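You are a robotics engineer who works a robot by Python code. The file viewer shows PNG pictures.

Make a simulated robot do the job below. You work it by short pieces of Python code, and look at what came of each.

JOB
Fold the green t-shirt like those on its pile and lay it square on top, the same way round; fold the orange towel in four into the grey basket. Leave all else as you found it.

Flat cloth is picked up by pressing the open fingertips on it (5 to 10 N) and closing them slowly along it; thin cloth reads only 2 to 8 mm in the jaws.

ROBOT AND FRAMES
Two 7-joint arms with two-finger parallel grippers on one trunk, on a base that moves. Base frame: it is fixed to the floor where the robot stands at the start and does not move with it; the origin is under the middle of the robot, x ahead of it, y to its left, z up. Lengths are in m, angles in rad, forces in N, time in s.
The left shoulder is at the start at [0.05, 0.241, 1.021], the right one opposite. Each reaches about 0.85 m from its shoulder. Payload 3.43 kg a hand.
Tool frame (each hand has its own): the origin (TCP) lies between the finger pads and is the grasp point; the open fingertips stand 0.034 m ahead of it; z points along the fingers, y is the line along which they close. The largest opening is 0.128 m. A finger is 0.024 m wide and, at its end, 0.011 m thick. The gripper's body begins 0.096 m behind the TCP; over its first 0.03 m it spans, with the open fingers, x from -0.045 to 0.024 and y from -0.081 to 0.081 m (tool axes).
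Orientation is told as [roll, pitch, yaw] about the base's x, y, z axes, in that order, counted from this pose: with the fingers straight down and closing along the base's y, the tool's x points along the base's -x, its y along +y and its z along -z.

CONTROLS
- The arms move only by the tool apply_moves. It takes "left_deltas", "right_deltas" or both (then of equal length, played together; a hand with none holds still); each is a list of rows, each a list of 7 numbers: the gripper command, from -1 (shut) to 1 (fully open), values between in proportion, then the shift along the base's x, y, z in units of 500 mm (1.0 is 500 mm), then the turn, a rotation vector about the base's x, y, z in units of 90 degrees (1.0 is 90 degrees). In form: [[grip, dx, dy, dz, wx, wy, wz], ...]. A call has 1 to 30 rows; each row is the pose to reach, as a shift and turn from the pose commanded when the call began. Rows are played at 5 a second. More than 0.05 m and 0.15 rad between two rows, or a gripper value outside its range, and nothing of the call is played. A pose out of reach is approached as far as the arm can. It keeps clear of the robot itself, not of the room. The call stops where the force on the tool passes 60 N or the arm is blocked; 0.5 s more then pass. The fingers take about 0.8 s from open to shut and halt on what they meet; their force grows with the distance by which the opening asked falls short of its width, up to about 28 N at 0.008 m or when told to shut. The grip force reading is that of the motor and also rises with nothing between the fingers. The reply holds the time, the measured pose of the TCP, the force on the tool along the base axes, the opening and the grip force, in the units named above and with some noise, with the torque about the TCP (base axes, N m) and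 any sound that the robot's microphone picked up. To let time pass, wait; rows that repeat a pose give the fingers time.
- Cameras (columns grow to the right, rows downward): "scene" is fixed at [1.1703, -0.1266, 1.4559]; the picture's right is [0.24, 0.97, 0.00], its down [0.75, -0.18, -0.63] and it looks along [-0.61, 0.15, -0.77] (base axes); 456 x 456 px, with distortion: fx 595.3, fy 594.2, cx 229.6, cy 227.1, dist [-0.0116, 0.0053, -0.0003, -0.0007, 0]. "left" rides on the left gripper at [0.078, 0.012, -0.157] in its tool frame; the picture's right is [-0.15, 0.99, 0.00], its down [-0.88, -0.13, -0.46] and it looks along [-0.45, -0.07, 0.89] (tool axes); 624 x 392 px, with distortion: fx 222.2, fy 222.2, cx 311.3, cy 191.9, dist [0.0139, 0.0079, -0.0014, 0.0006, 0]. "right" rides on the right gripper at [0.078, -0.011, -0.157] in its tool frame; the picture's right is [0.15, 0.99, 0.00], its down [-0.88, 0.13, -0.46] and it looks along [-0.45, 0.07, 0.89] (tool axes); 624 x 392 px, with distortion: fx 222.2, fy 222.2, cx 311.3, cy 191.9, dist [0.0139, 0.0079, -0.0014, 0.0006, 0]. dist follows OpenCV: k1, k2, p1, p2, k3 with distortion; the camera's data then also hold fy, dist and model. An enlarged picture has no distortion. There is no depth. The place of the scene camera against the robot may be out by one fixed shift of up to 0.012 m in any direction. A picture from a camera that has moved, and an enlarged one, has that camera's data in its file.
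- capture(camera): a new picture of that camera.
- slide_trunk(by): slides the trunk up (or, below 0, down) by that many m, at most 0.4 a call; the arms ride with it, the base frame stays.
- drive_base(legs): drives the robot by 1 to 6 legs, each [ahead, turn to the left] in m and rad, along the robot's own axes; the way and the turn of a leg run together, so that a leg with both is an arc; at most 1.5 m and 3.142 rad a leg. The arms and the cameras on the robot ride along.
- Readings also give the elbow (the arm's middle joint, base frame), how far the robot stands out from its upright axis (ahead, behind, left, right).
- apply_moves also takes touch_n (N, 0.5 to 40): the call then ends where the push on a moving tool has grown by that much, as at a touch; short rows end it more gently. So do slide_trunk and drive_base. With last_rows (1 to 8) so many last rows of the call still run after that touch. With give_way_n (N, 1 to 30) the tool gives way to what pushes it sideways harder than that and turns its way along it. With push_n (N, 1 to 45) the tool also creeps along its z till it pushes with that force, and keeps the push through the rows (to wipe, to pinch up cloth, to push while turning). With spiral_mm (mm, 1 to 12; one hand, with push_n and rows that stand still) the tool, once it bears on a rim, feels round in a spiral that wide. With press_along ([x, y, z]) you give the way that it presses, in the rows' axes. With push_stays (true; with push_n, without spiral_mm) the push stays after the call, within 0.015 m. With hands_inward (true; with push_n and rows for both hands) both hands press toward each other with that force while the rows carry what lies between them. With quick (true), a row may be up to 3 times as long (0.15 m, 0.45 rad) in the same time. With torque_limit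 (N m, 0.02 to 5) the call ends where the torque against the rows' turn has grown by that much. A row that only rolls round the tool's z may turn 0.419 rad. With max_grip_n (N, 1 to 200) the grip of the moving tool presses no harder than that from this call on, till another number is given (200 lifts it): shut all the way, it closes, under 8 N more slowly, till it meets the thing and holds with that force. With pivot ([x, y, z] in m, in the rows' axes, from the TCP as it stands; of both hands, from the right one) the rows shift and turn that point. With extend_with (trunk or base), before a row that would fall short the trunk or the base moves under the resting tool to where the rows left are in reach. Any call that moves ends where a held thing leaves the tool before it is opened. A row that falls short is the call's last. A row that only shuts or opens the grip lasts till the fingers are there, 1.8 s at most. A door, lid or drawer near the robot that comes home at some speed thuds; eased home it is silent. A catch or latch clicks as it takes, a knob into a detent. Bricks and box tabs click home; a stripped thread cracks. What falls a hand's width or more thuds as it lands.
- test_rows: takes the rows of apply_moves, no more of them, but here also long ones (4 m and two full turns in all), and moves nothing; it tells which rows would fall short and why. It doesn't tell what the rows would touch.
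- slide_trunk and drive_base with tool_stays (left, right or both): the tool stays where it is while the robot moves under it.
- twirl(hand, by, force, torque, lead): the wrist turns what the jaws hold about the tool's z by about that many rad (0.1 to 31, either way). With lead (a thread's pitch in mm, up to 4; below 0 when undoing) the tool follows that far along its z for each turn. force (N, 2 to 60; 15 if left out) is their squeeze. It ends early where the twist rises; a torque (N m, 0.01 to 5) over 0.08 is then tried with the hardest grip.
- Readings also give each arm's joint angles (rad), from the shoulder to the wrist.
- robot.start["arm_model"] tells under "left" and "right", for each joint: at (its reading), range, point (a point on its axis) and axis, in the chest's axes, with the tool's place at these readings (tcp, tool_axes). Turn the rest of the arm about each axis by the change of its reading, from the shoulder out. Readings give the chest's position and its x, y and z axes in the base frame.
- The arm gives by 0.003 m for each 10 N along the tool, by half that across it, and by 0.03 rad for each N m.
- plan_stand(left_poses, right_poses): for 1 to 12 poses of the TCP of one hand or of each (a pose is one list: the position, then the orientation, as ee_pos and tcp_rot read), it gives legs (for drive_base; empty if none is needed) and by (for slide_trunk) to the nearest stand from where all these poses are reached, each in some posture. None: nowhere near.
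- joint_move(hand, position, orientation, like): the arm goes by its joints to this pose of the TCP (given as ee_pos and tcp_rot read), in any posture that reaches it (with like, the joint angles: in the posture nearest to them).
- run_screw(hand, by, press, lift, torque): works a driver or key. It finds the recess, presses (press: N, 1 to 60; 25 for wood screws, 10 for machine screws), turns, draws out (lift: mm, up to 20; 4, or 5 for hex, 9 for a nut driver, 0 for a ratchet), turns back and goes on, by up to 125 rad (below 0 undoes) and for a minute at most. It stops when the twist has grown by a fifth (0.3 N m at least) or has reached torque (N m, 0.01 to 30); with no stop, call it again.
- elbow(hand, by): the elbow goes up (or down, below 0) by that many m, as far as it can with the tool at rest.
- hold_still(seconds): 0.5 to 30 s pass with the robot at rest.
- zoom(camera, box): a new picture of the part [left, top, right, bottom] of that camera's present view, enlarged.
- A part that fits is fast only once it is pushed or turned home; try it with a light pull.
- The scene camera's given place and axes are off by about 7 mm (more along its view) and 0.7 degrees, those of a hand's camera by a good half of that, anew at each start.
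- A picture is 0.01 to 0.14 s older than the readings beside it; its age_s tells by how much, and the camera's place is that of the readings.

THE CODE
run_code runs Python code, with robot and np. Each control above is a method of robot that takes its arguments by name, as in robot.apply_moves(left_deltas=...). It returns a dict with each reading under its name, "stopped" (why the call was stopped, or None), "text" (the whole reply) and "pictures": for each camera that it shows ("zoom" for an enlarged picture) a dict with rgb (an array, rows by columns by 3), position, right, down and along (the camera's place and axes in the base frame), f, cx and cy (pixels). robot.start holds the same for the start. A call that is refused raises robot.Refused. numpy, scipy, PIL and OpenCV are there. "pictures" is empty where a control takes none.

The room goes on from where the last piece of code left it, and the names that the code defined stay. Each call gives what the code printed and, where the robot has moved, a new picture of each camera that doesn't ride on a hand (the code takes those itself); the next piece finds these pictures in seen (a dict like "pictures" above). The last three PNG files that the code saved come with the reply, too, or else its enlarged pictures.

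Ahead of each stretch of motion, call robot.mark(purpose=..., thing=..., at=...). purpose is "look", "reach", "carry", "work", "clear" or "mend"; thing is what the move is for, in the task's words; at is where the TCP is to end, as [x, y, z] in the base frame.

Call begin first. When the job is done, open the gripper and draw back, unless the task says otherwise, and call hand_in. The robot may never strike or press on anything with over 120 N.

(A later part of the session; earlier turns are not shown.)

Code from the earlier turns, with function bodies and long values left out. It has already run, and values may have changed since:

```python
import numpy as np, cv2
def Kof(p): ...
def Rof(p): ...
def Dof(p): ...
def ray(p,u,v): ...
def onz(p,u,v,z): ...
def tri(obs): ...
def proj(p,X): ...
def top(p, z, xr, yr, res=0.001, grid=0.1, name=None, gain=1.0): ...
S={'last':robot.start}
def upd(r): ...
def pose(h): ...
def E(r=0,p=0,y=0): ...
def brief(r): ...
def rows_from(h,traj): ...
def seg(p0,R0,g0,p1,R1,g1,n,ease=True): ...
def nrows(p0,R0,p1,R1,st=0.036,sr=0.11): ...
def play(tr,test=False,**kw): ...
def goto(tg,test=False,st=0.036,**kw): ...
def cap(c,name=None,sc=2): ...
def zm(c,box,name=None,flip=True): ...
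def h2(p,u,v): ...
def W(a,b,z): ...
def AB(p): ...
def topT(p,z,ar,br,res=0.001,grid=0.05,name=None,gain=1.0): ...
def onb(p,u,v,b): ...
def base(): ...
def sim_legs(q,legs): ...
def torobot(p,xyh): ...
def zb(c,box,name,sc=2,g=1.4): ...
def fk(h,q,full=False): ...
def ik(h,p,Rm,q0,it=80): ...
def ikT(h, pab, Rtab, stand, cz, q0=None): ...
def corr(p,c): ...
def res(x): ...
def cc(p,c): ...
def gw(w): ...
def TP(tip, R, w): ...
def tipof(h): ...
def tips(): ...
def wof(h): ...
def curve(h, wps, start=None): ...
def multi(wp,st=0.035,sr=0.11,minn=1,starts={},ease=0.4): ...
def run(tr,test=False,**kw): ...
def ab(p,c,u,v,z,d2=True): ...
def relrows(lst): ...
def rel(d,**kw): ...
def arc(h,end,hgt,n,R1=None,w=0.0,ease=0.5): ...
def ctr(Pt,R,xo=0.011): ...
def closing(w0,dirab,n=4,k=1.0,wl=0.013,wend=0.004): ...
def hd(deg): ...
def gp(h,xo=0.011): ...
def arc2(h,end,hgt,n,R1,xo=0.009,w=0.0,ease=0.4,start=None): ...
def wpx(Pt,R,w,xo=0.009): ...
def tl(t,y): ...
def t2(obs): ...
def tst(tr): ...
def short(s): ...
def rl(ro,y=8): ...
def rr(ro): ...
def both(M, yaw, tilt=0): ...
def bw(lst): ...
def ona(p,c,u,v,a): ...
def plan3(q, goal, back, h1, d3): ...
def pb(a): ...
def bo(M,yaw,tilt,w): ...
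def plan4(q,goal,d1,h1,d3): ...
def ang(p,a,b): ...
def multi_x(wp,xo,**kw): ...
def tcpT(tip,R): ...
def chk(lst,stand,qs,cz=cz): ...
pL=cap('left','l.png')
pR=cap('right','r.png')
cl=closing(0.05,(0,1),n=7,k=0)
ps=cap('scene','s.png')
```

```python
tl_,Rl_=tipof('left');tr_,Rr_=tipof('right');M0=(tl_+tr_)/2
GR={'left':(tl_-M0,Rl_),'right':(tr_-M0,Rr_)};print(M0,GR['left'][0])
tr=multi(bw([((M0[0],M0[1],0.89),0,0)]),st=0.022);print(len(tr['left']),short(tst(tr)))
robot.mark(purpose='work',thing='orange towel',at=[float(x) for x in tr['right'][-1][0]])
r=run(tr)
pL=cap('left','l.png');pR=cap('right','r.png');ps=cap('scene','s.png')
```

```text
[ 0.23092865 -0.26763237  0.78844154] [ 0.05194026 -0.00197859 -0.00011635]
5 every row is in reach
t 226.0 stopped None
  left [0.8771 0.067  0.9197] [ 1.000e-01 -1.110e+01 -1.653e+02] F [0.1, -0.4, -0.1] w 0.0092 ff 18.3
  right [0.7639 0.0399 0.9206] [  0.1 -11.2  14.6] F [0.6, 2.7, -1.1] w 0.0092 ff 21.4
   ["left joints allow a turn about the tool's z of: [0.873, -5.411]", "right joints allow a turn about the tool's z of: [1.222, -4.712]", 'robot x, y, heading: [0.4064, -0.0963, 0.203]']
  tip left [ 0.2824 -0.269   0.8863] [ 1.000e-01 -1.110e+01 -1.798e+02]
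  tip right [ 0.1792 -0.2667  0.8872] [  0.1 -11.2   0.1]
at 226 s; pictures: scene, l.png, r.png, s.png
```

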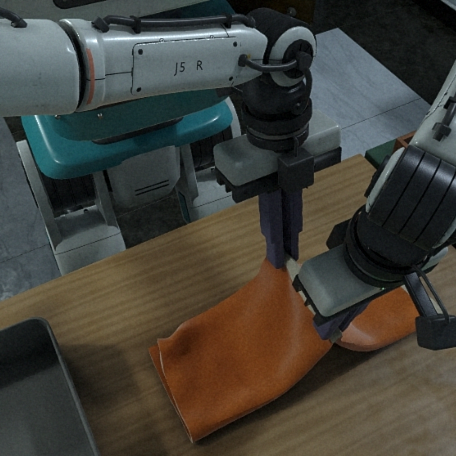

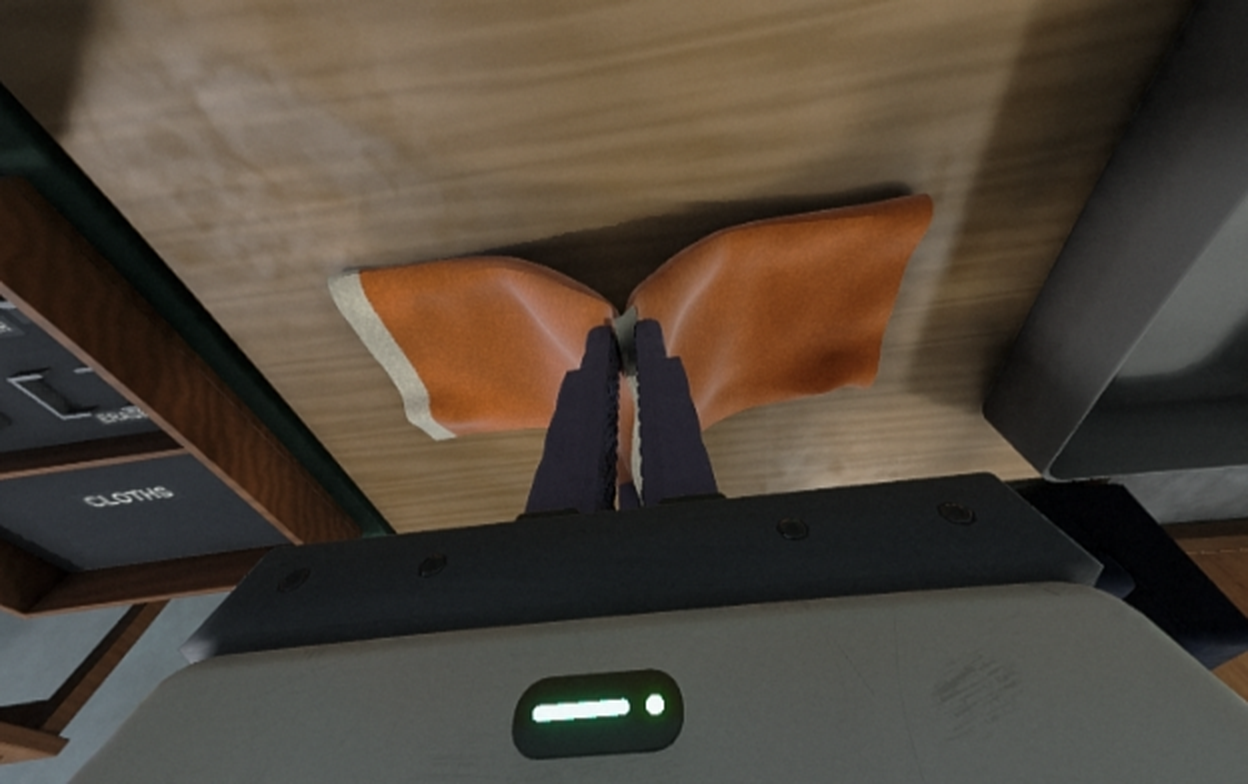

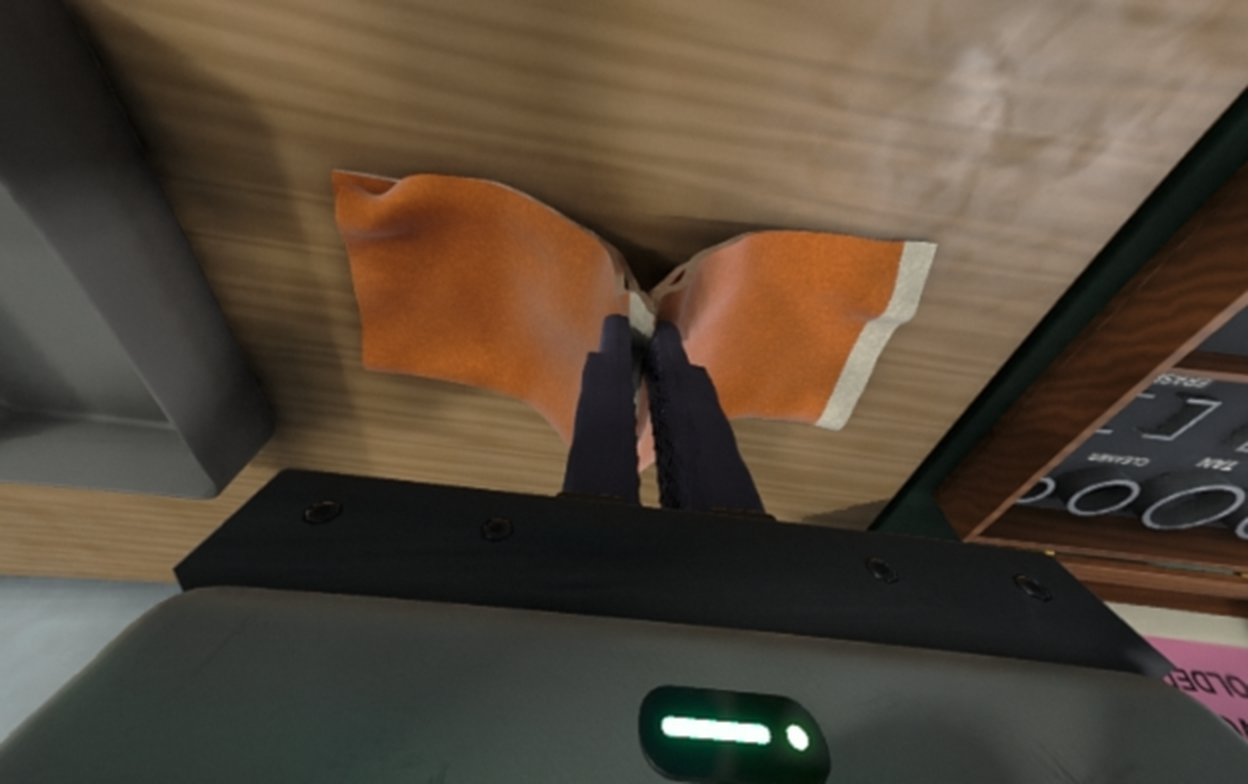

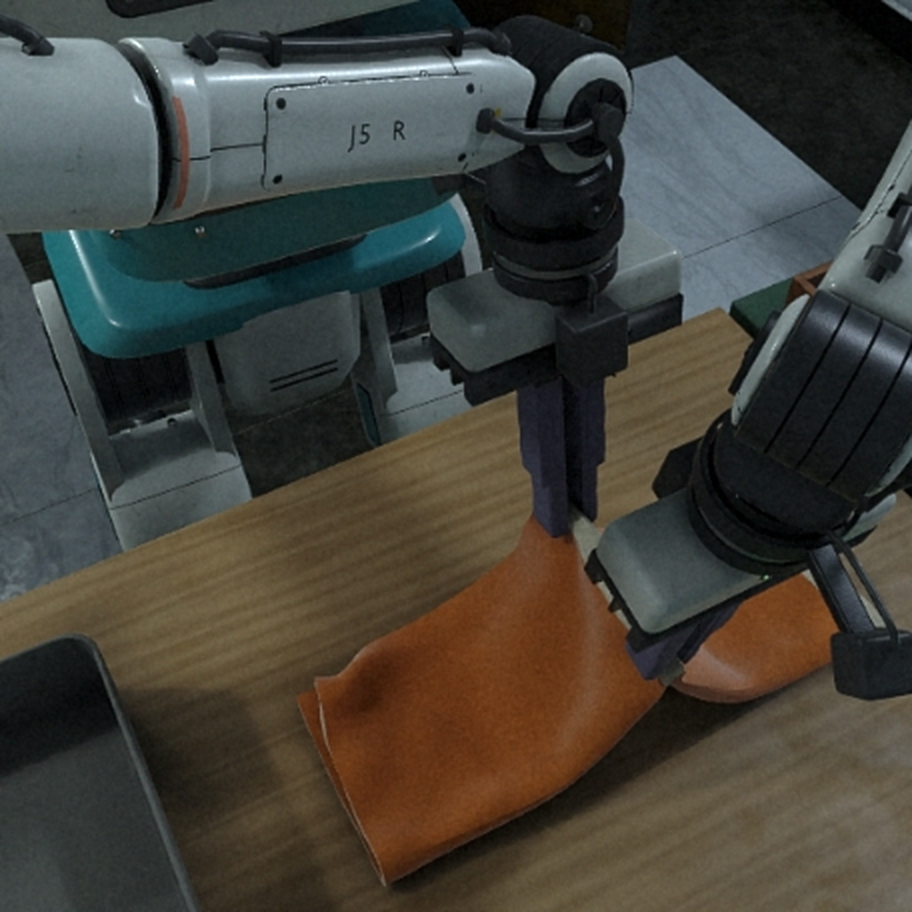

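```python
def both2(M,yaw,tilt,yaw2,w=0):
    Rr=E(0,0,yaw2)*E(0,tilt,0)*E(0,0,yaw)
    return {h:(np.array(M)+Rr.apply(o),Rr*R,w) for h,(o,R) in GR.items()}
def bw2(lst):
    l=[both2(*x) for x in lst];return {h:[q[h] for q in l] for h in ['left','right']}
st0=base();leg=[-0.04,-0.45];st1=sim_legs(st0,[leg]);print(st0,st1)
def back(M1):
    d=np.array(M1[:2])-st1[:2];t=-leg[1];c,s=np.cos(t),np.sin(t)
    return (st0[0]+c*d[0]-s*d[1],st0[1]+s*d[0]+c*d[1],M1[2])
Mpre=back((0.31,-0.635,1.112));print(Mpre)
lst=[((0.231,-0.268,0.98),0,0,0),((0.238,-0.272,1.05),8,-3,0),((0.29,-0.30,1.10),48,-18,6),((0.37,-0.335,1.112),78,-30,18),(Mpre,90,-37,25.8)]
tr=multi(bw2(lst),st=0.03,sr=0.10);print(len(tr['left']));print(tst(tr) if len(tr['left'])<=30 else run(tr,test=True))
```

```text
[-0.20762154 -0.3091633  -0.05007274] [-0.24579377 -0.29839006 -0.50007274]
(np.float64(0.4392550695544162), np.float64(-0.3705116094138847), 1.112)
25
every row is in reach
at 226 s; pictures: scene
```

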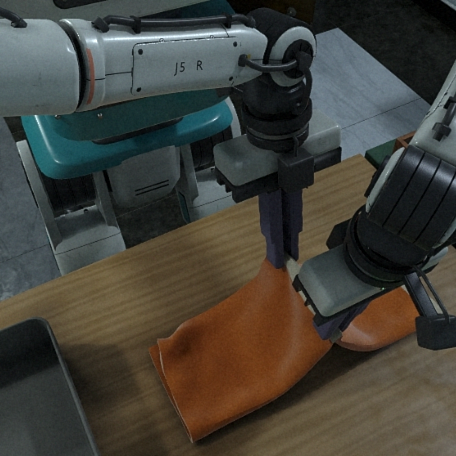

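```python
robot.mark(purpose='carry',thing='orange towel',at=[float(x) for x in tr['right'][-1][0]])
r=run(tr)
pL=cap('left','l.png');pR=cap('right','r.png');ps=cap('scene','s.png')
```

```text
t 232.0 stopped None
  left [0.9963 0.0384 1.1386] [ 37.8  -8.6 -56.6] F [0.9, 0.1, -1.0] w 0.008 ff 21.3
  right [ 1.069  -0.0531  1.1365] [-37.6  -8.6 137.3] F [0.0, 2.9, -1.0] w 0.0095 ff 21.9
   ["left joints allow a turn about the tool's z of: [2.967, -2.967]", "right joints allow a turn about the tool's z of: [4.538, -1.571]", 'robot x, y, heading: [0.4064, -0.0963, 0.203]']
  tip left [ 0.4182 -0.3235  1.112 ] [ 37.8  -8.6 -71.1]
  tip right [ 0.4599 -0.4186  1.1099] [-37.6  -8.6 122.8]
at 234 s; pictures: scene, l.png, r.png, s.png
```

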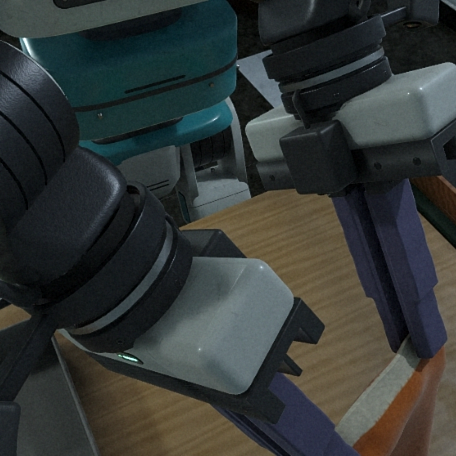

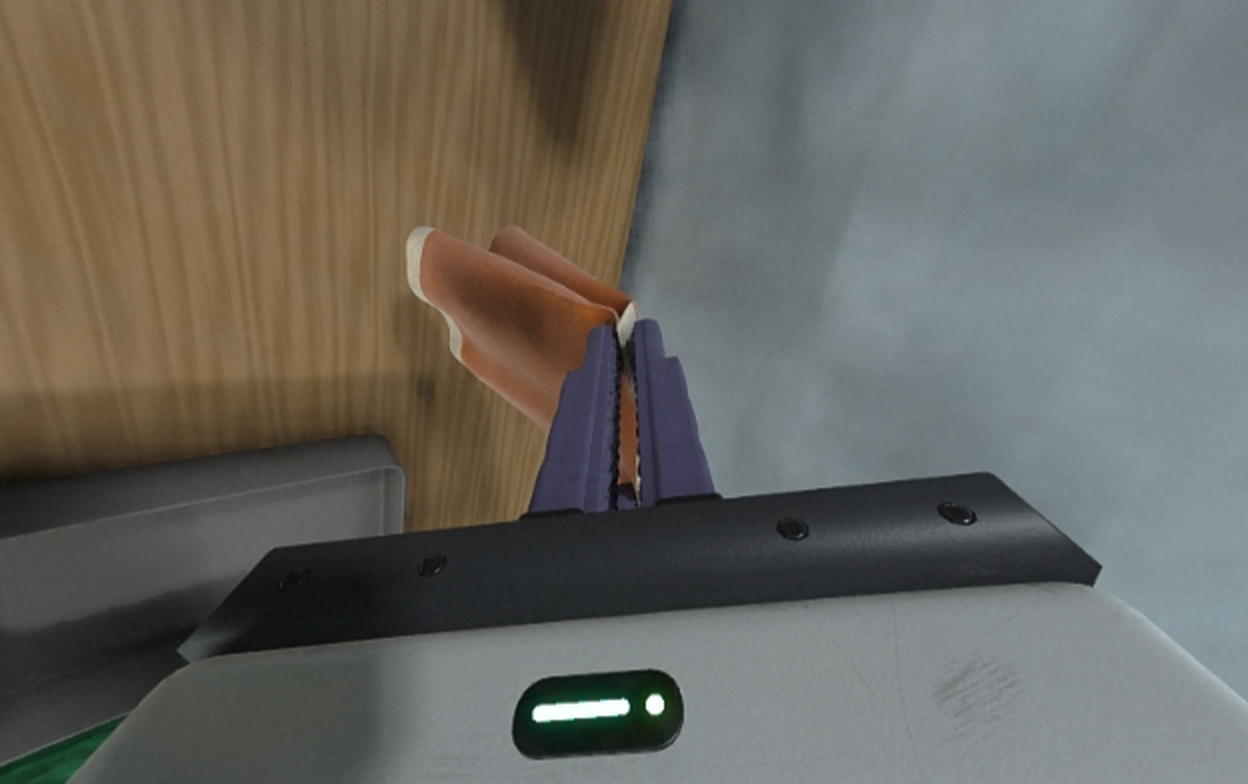

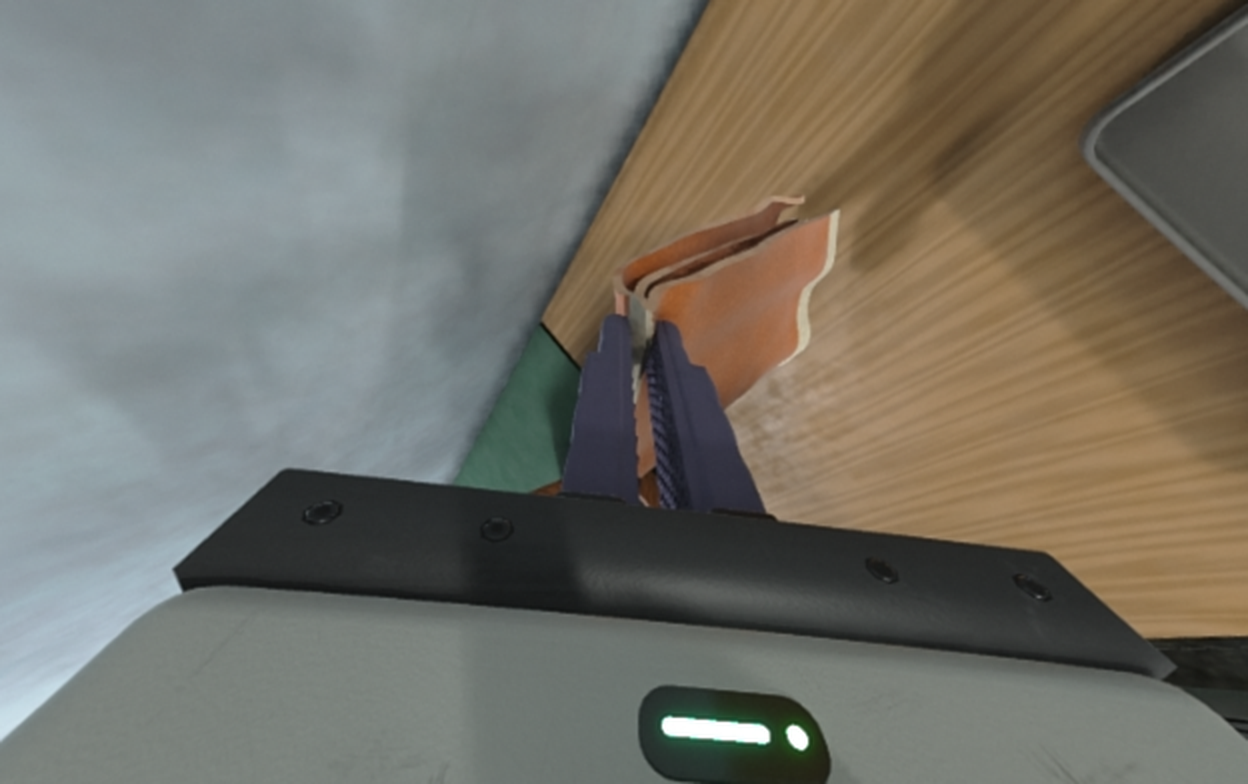

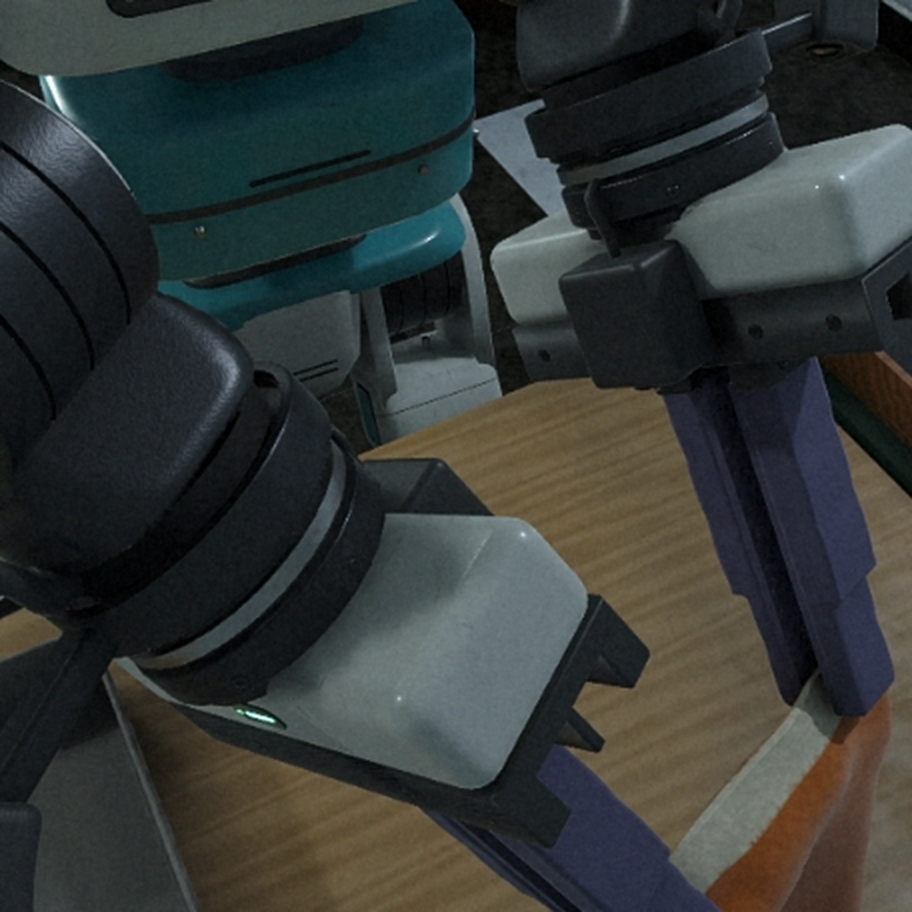

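```python
print('open-side corner',t2([(pL,'left',457,359),(pR,'right',839,210)]))
print('fold-side',t2([(pL,'left',408,250),(pR,'right',795,358)]))
zl=zb('left',[185,100,335,225],'zl.png');zr=zb('right',[295,85,445,215],'zr.png')
```

```text
open-side corner (array([ 0.4558, -0.4414,  0.836 ]), array([0.007, 0.007]))
fold-side (array([ 0.3886, -0.335 ,  0.8657]), array([0.0035, 0.0035]))
at 236 s; pictures: zl.png, zr.png
```

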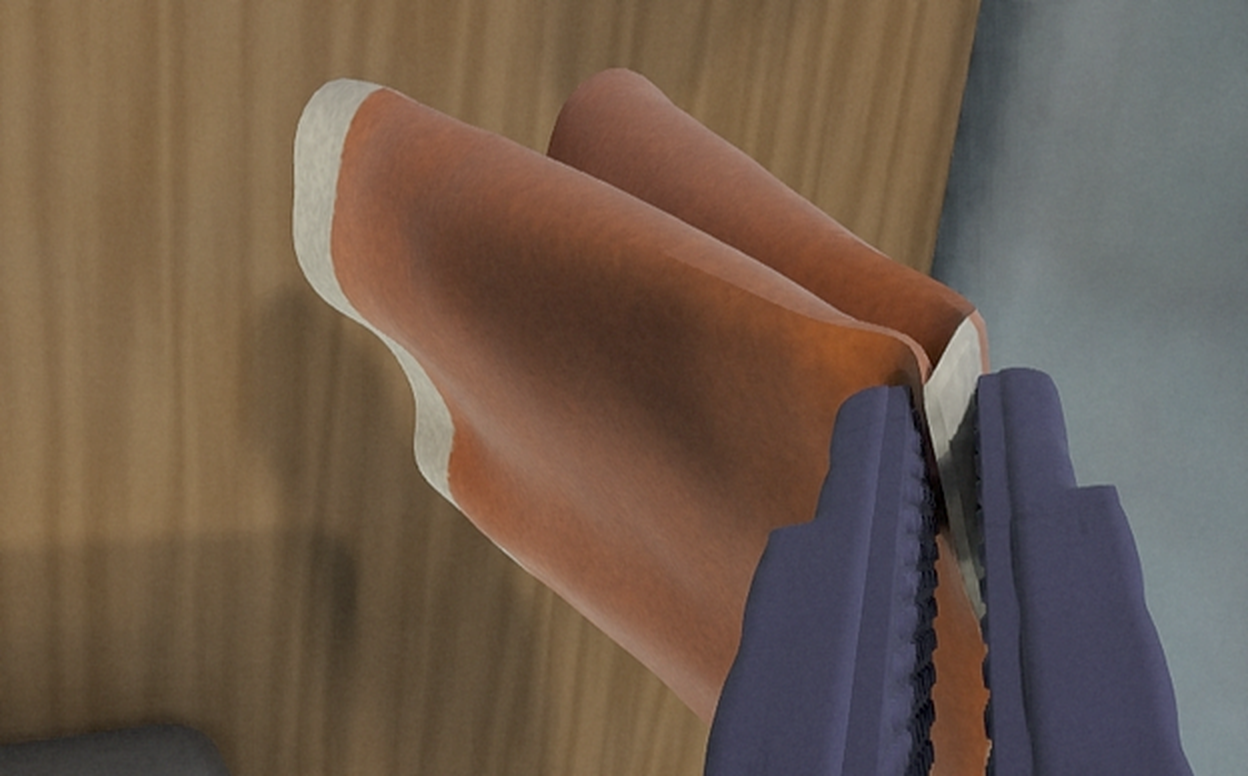

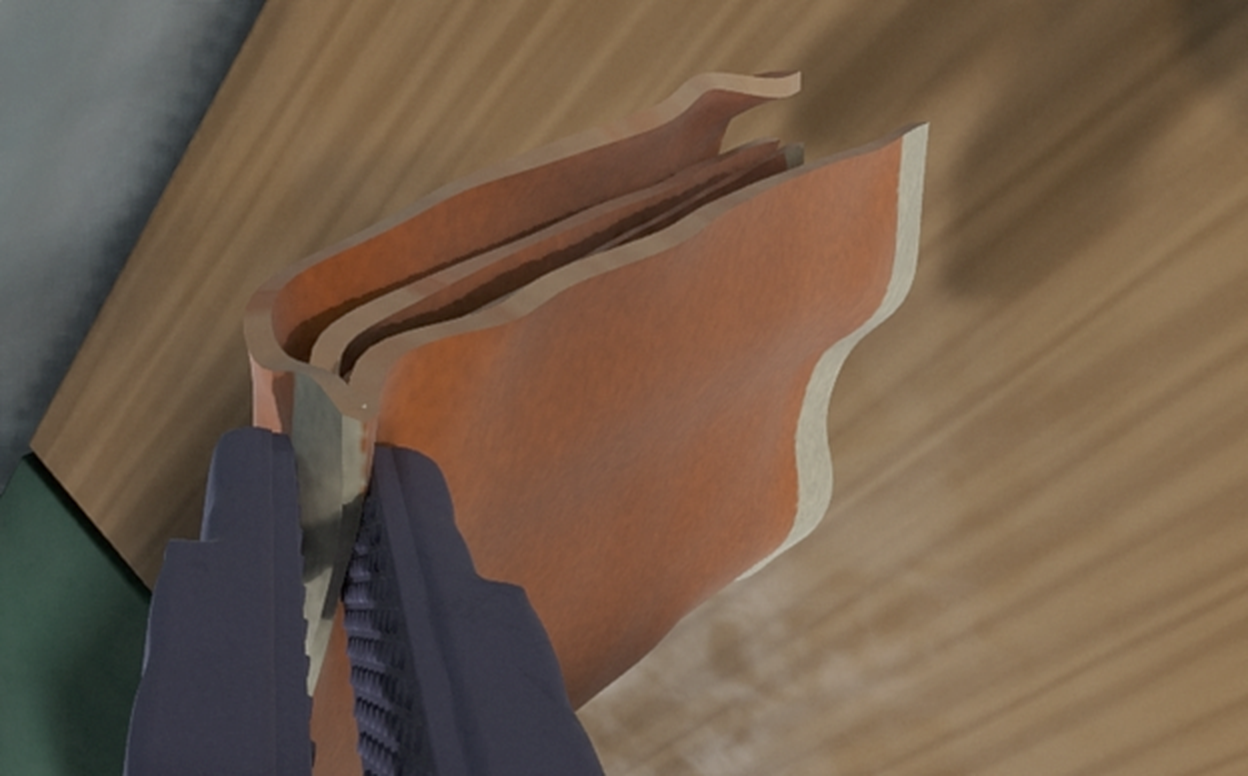

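```python
qs={h:np.array(S['last'][h+'_joint angles']) for h in ['left','right']};print(qs)
cz=S['last']['chest position'][2];print(cz)
for leg in ([-0.03,-0.45],[-0.035,-0.55],[-0.02,-0.36]):
    st1=sim_legs(base(),[leg]);print(leg,np.round(st1,3))
    q3=chk([((0.36,-0.642,1.11),90,-45),((0.44,-0.642,1.10),90,-56),((0.44,-0.642,1.06),90,-56),((0.33,-0.642,1.02),90,-48),((0.22,-0.642,0.93),90,-38),((0.157,-0.642,0.81),90,-28)],st1,qs,cz)
```

```text
{'left': array([ 2.093,  0.101, -1.819,  1.33 ,  1.454, -1.395,  0.087]), 'right': array([ 1.761,  0.492, -1.401,  1.183,  1.698, -1.204, -1.429])}
1.1748
[-0.03, -0.45] [-0.236 -0.301 -0.5  ]
(0.36, -0.642, 1.11) 90 -45  | l [ 2.08  0.08 -1.9   1.31  1.32 -1.33  0.11] e=0.0000 el=[ 0.17 -0.24  1.32] | r [ 1.7   0.46 -1.38  1.12  1.66 -1.05 -1.49] e=0.0000 el=[-0.12 -0.78  1.22]
(0.44, -0.642, 1.1) 90 -56  | l [ 2.01  0.08 -2.03  1.21  1.11 -1.19  0.13] e=0.0001 el=[ 0.18 -0.25  1.3 ] | r [ 1.6   0.28 -1.33  0.84  1.64 -0.81 -1.7 ] e=0.0000 el=[-0.07 -0.74  1.19]
(0.44, -0.642, 1.06) 90 -56  | l [ 1.95  0.07 -2.07  1.24  1.05 -1.17  0.21] e=0.0000 el=[ 0.18 -0.25  1.28] | r [ 1.54  0.3  -1.35  0.88  1.62 -0.74 -1.7 ] e=0.0000 el=[-0.08 -0.75  1.17]
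(0.33, -0.642, 1.02) 90 -48  | l [ 1.97  0.05 -2.    1.49  1.13 -1.32  0.4 ] e=0.0000 el=[ 0.18 -0.26  1.29] | r [ 1.54  0.64 -1.45  1.42  1.51 -0.82 -1.38] e=0.0002 el=[-0.16 -0.81  1.17]
(0.22, -0.642, 0.93) 90 -38  | l [ 1.86 -0.04 -1.97  1.63  1.16 -1.36  0.64] e=0.0000 el=[ 0.17 -0.28  1.25] | r [ 1.46  0.88 -1.54  1.75  1.45 -0.85 -1.25] e=0.0000 el=[-0.23 -0.84  1.15]
(0.157, -0.642, 0.81) 90 -28  | l [ 1.63 -0.12 -2.06  1.58  1.09 -1.25  0.77] e=0.0000 el=[ 0.17 -0.31  1.18] | r [ 1.31  0.91 -1.65  1.75  1.38 -0.8  -1.25] e=0.0000 el=[-0.24 -0.84  1.12]
[-0.035, -0.55] [-0.24  -0.298 -0.6  ]
(0.36, -0.642, 1.11) 90 -45  | l [ 2.1   0.21 -1.93  1.41  1.31 -1.36  0.16] e=0.0001 el=[ 0.19 -0.24  1.32] | r [ 1.7   0.25 -1.36  0.9   1.7  -1.06 -1.63] e=0.0000 el=[-0.12 -0.74  1.22]
(0.44, -0.642, 1.1) 90 -56  | l [ 2.04  0.21 -2.06  1.33  1.08 -1.23  0.18] e=0.0001 el=[ 0.19 -0.24  1.3 ] | r [ 1.62  0.   -1.26  0.48  1.74 -0.85 -1.95] e=0.0000 el=[-0.07 -0.69  1.2 ]
(0.44, -0.642, 1.06) 90 -56  | l [ 1.98  0.21 -2.09  1.35  1.02 -1.21  0.26] e=0.0000 el=[ 0.2  -0.25  1.29] | r [ 1.55  0.03 -1.28  0.54  1.73 -0.79 -1.95] e=0.0001 el=[-0.07 -0.69  1.17]
(0.33, -0.642, 1.02) 90 -48  | l [ 1.99  0.17 -2.02  1.59  1.12 -1.36  0.45] e=0.0000 el=[ 0.19 -0.26  1.29] | r [ 1.54  0.45 -1.44  1.25  1.57 -0.83 -1.49] e=0.0001 el=[-0.16 -0.78  1.17]
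(0.22, -0.642, 0.93) 90 -38  | l [ 1.86  0.07 -1.99  1.71  1.15 -1.4   0.7 ] e=0.0000 el=[ 0.19 -0.29  1.26] | r [ 1.46  0.7  -1.54  1.61  1.5  -0.86 -1.34] e=0.0000 el=[-0.24 -0.82  1.15]
(0.157, -0.642, 0.81) 90 -28  | l [ 1.64 -0.01 -2.06  1.66  1.07 -1.28  0.83] e=0.0000 el=[ 0.18 -0.32  1.19] | r [ 1.33  0.74 -1.65  1.63  1.43 -0.83 -1.34] e=0.0000 el=[-0.25 -0.82  1.11]
[-0.02, -0.36] [-0.227 -0.305 -0.41 ]
(0.36, -0.642, 1.11) 90 -45  | l [ 2.06 -0.03 -1.87  1.23  1.33 -1.31  0.07] e=0.0000 el=[ 0.16 -0.24  1.32] | r [ 1.71  0.65 -1.4   1.32  1.62 -1.05 -1.38] e=0.0001 el=[-0.11 -0.81  1.21]
(0.44, -0.642, 1.1) 90 -56  | l [ 1.99 -0.04 -2.    1.13  1.13 -1.17  0.09] e=0.0001 el=[ 0.16 -0.25  1.29] | r [ 1.61  0.5  -1.38  1.1   1.57 -0.79 -1.52] e=0.0000 el=[-0.07 -0.78  1.19]
(0.44, -0.642, 1.06) 90 -56  | l [ 1.94 -0.05 -2.04  1.16  1.07 -1.14  0.17] e=0.0000 el=[ 0.17 -0.25  1.28] | r [ 1.54  0.52 -1.4   1.12  1.54 -0.72 -1.52] e=0.0000 el=[-0.08 -0.78  1.17]
(0.33, -0.642, 1.02) 90 -48  | l [ 1.97 -0.06 -1.97  1.43  1.15 -1.29  0.37] e=0.0000 el=[ 0.16 -0.25  1.29] | r [ 1.54  0.82 -1.46  1.58  1.46 -0.81 -1.28] e=0.0001 el=[-0.15 -0.83  1.17]
(0.22, -0.642, 0.93) 90 -38  | l [ 1.86 -0.15 -1.96  1.57  1.17 -1.34  0.61] e=0.0000 el=[ 0.16 -0.28  1.25] | r [ 1.46  1.05 -1.55  1.88  1.4  -0.84 -1.18] e=0.0000 el=[-0.22 -0.85  1.16]
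(0.157, -0.642, 0.81) 90 -28  | l [ 1.63 -0.22 -2.05  1.52  1.11 -1.23  0.73] e=0.0000 el=[ 0.15 -0.3   1.18] | r [ 1.3   1.08 -1.66  1.88  1.32 -0.78 -1.18] e=0.0000 el=[-0.24 -0.85  1.13]
at 236 s; pictures: none, as the robot has not moved
```

```python
st0=base();leg=[-0.03,-0.43];st1=sim_legs(st0,[leg]);print(st0,st1)
Mpre=back((0.44,-0.640,1.105));print(Mpre)
tr=multi(bw2([(Mpre,90,-55,np.degrees(0.43))]),st=0.03,sr=0.10);tx=tst(tr);print(len(tr['left']),tx)
assert 'every row' in tx
robot.mark(purpose='carry',thing='orange towel',at=[float(x) for x in W(0.42,-0.695,1.125)])
r=run(tr)
if not r['stopped']:
    r=upd(robot.drive_base(legs=[leg]));brief(r);tips();print(base())
pL=cap('left','l.png');pR=cap('right','r.png');ps=cap('scene','s.png')
```

```text
[-0.20762154 -0.3091633  -0.05007274] [-0.23635121 -0.30136432 -0.48007274]
(np.float64(0.5483258665628833), np.float64(-0.3350204575098063), 1.105)
4 every row is in reach
t 237.0 stopped None
  left [1.0869 0.0975 1.1255] [ 55.5  -6.7 -59.6] F [1.3, 0.1, -2.4] w 0.0077 ff 20.0
  right [1.1599 0.0063 1.1237] [-55.   -6.2 138.8] F [-0.9, 2.9, -2.7] w 0.0097 ff 22.8
   ["left joints allow a turn about the tool's z of: [3.142, -3.665]", "right joints allow a turn about the tool's z of: [4.712, -1.222]", 'robot x, y, heading: [0.4064, -0.0963, 0.203]']
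  tip left [ 0.5273 -0.2864  1.1064] [ 55.5  -6.7 -74.1]
  tip right [ 0.5694 -0.3811  1.1043] [-55.   -6.2 124.3]
t 239.1 stopped None
  left [ 1.0773 -0.2028  1.1256] [ 55.7  -6.6 -84.5] F [0.7, -0.9, -2.7] w 0.0076 ff 20.5
  right [ 1.1056 -0.3166  1.123 ] [-55.3  -6.4 113.9] F [2.2, 4.3, -0.9] w 0.0097 ff 22.9
   ['robot x, y, heading: [0.3802, -0.0965, -0.227]']
  tip left [ 0.4426 -0.5868  1.1066] [ 55.7  -6.6 -99. ]
  tip right [ 0.4414 -0.6908  1.1038] [-55.3  -6.4  99.4]
[-0.23303709 -0.30279697 -0.48007274]
at 241 s; pictures: scene, l.png, r.png, s.png
```

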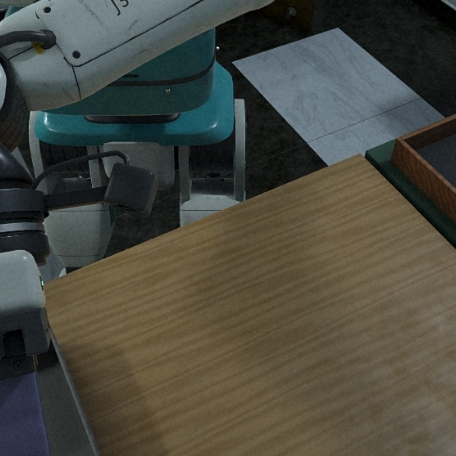

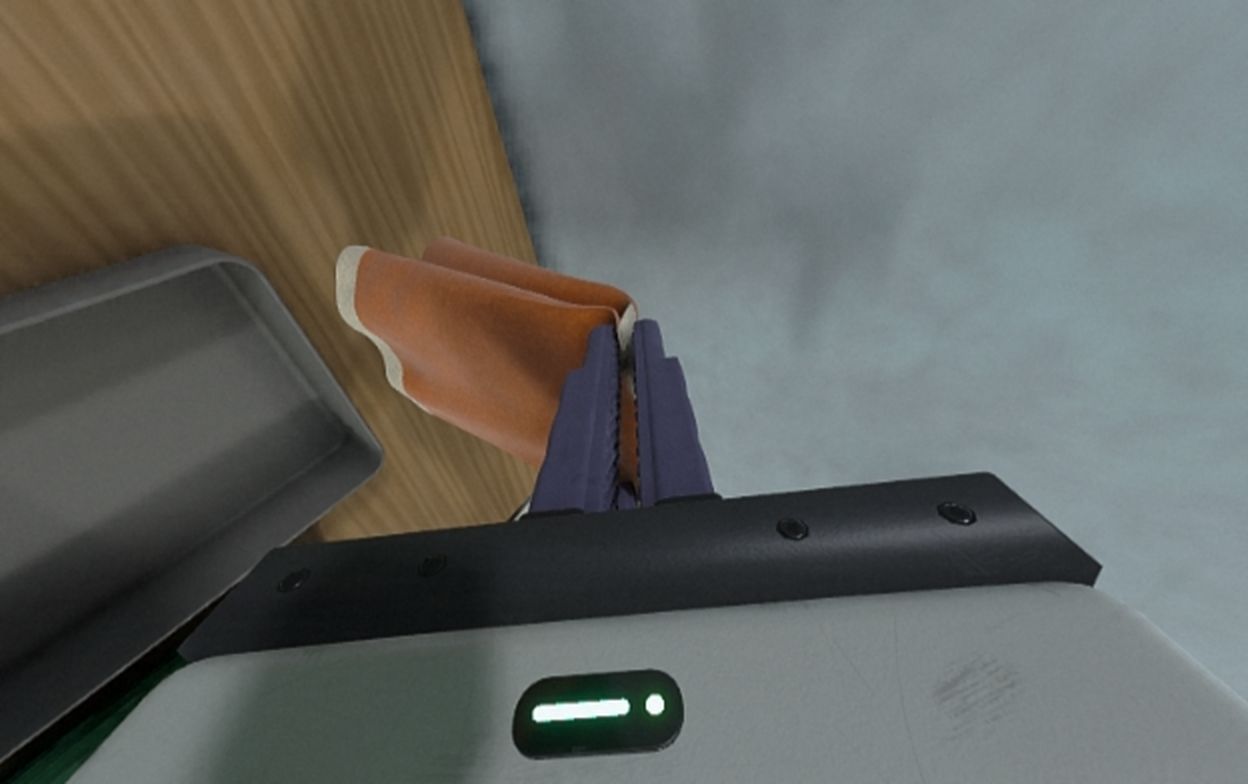

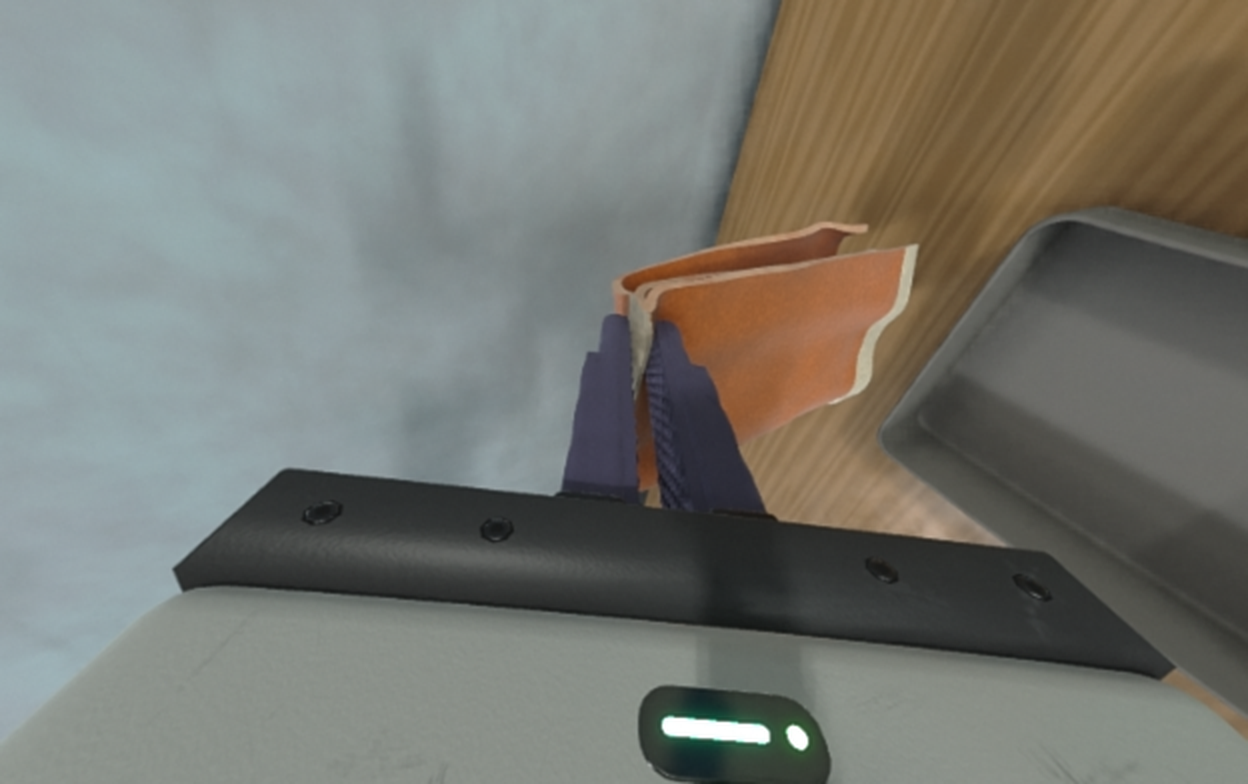

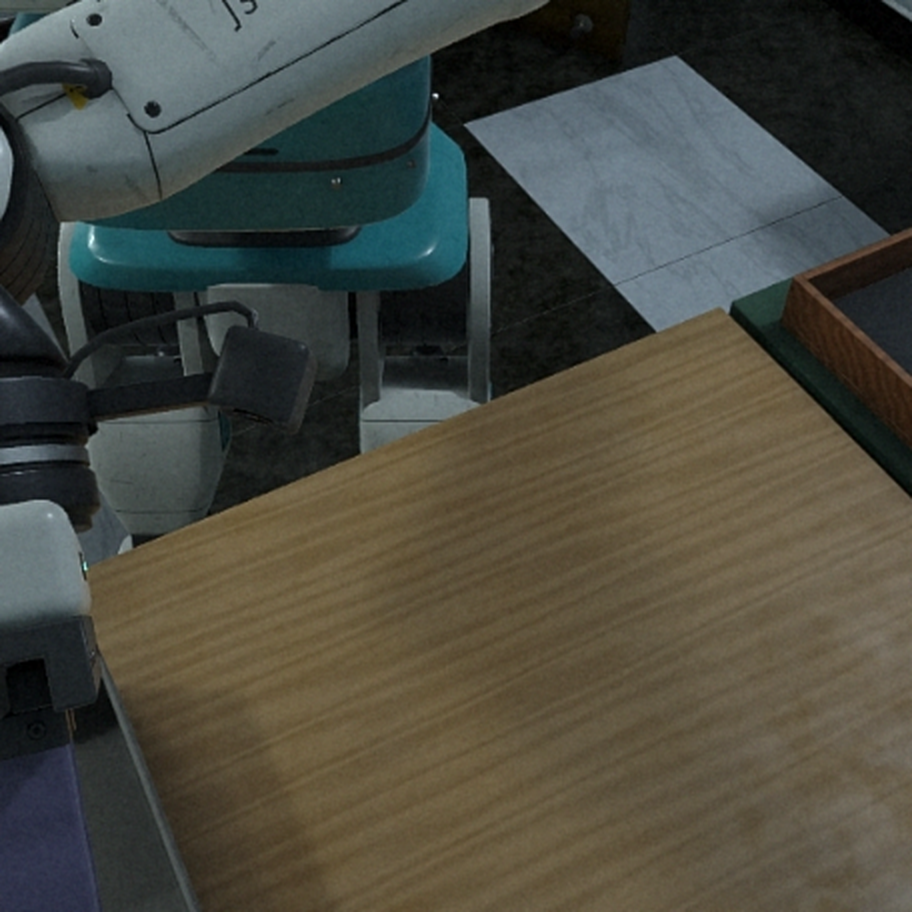

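```python
ims=[]
for p,c in ((pL,'left'),(pR,'right')):
    for z in (0.848,):
        topT(cc(p,c),z,(0.05,0.55),(-0.85,-0.45),0.0006,name=f'top_{c}.png')
print('L rim',[ab(pL,'left',u,v,0.848) for u,v in [(2,331),(200,263),(255,266),(378,447),(375,470),(2,757)]])
print('R rim',[ab(pR,'right',u,v,0.848) for u,v in [(1246,262),(1085,218),(1030,230),(884,425),(888,450),(1246,715)]])
print('floor corners L',[ab(pL,'left',u,v,0.786) for u,v in [(347,435),(2,660)]],'R',[ab(pR,'right',u,v,0.786) for u,v in [(918,420),(1246,630)]])
```

```text
L rim [array([ 0.2928, -0.5504,  0.848 ]), array([ 0.3743, -0.5493,  0.848 ]), array([ 0.3977, -0.5612,  0.848 ]), array([ 0.3956, -0.7317,  0.848 ]), array([ 0.383 , -0.7497,  0.848 ]), array([ 0.1561, -0.7517,  0.848 ])]
R rim [array([ 0.3134, -0.753 ,  0.848 ]), array([ 0.3745, -0.7532,  0.848 ]), array([ 0.3928, -0.7398,  0.848 ]), array([ 0.3939, -0.5725,  0.848 ]), array([ 0.3801, -0.5548,  0.848 ]), array([ 0.1705, -0.551 ,  0.848 ])]
floor corners L [array([ 0.3941, -0.7427,  0.786 ]), array([ 0.1701, -0.7383,  0.786 ])] R [array([ 0.3875, -0.5585,  0.786 ]), array([ 0.1813, -0.5591,  0.786 ])]
at 241 s; pictures: top_left.png, top_right.png
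```

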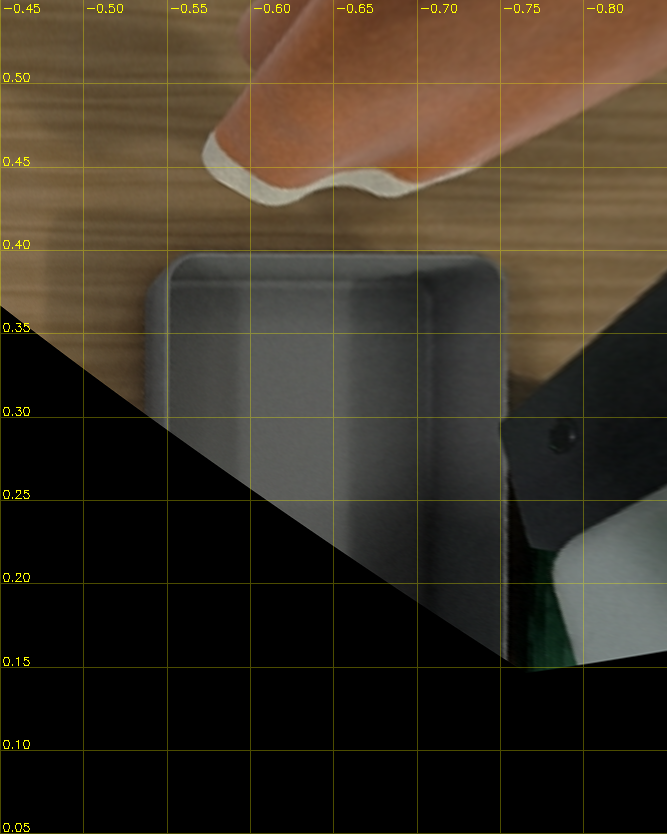

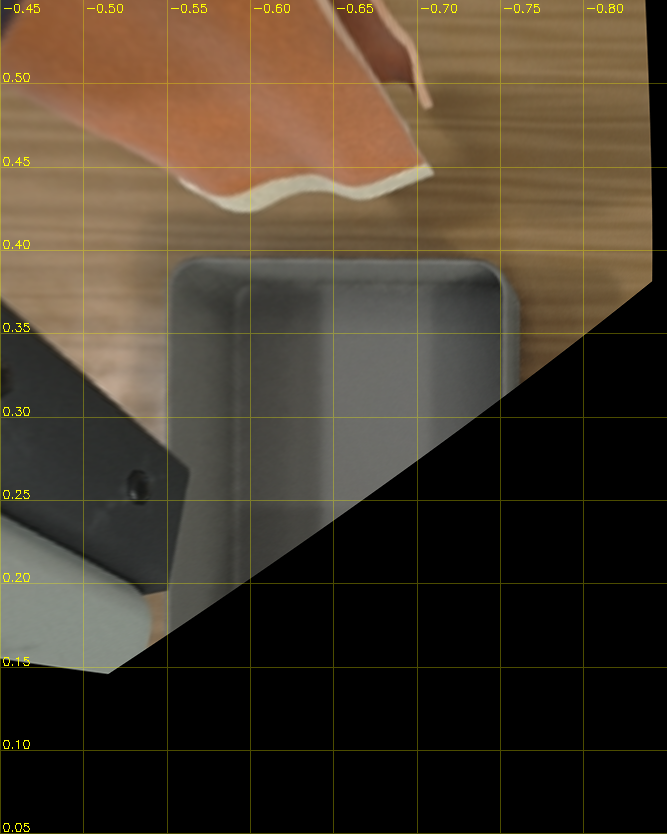

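```python
bc=-0.649
lst=[((0.436,-0.646,1.052),90,-54,0),((0.375,bc,1.028),90,-51,0),((0.30,bc,0.992),90,-47,0),((0.24,bc,0.945),90,-43,0),((0.198,bc,0.89),90,-40,0)]
tr=multi(bw2(lst),st=0.022,sr=0.10);tx=tst(tr);print(len(tr['left']),tx)
tr2=multi(bw2(lst+[((0.16,bc,0.815),90,-36,0)]),st=0.03,sr=0.10);print(tst(tr2))
```

```text
16 every row is in reach
every row is in reach
at 243 s; pictures: scene
```

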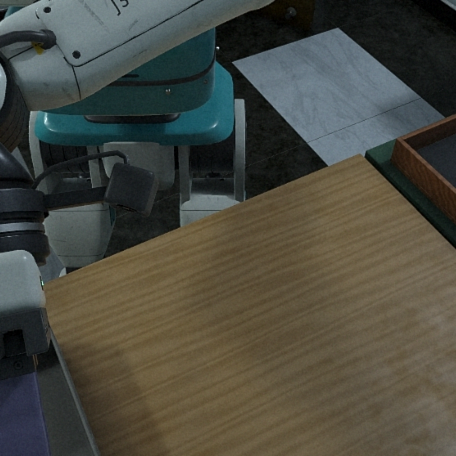

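```python
robot.mark(purpose='carry',thing='orange towel',at=[float(x) for x in tr['right'][-1][0]])
r=run(tr)
pL=cap('left','l.png');pR=cap('right','r.png');ps=cap('scene','s.png')
```

```text
t 247.0 stopped None
  left [ 0.8497 -0.272   0.9168] [ 41.1  -8.5 -82.7] F [0.4, -2.8, -1.1] w 0.0073 ff 22.8
  right [ 0.8764 -0.3863  0.9144] [-40.2  -8.4 111.9] F [1.7, 2.7, -0.8] w 0.0092 ff 21.1
   ["left joints allow a turn about the tool's z of: [1.92, -3.316]", "right joints allow a turn about the tool's z of: [4.363, -1.745]", 'robot x, y, heading: [0.3801, -0.0964, -0.227]']
  tip left [ 0.1993 -0.5968  0.8915] [ 41.1  -8.5 -97.2]
  tip right [ 0.1961 -0.701   0.8887] [-40.2  -8.4  97.4]
at 249 s; pictures: scene, l.png, r.png, s.png
```

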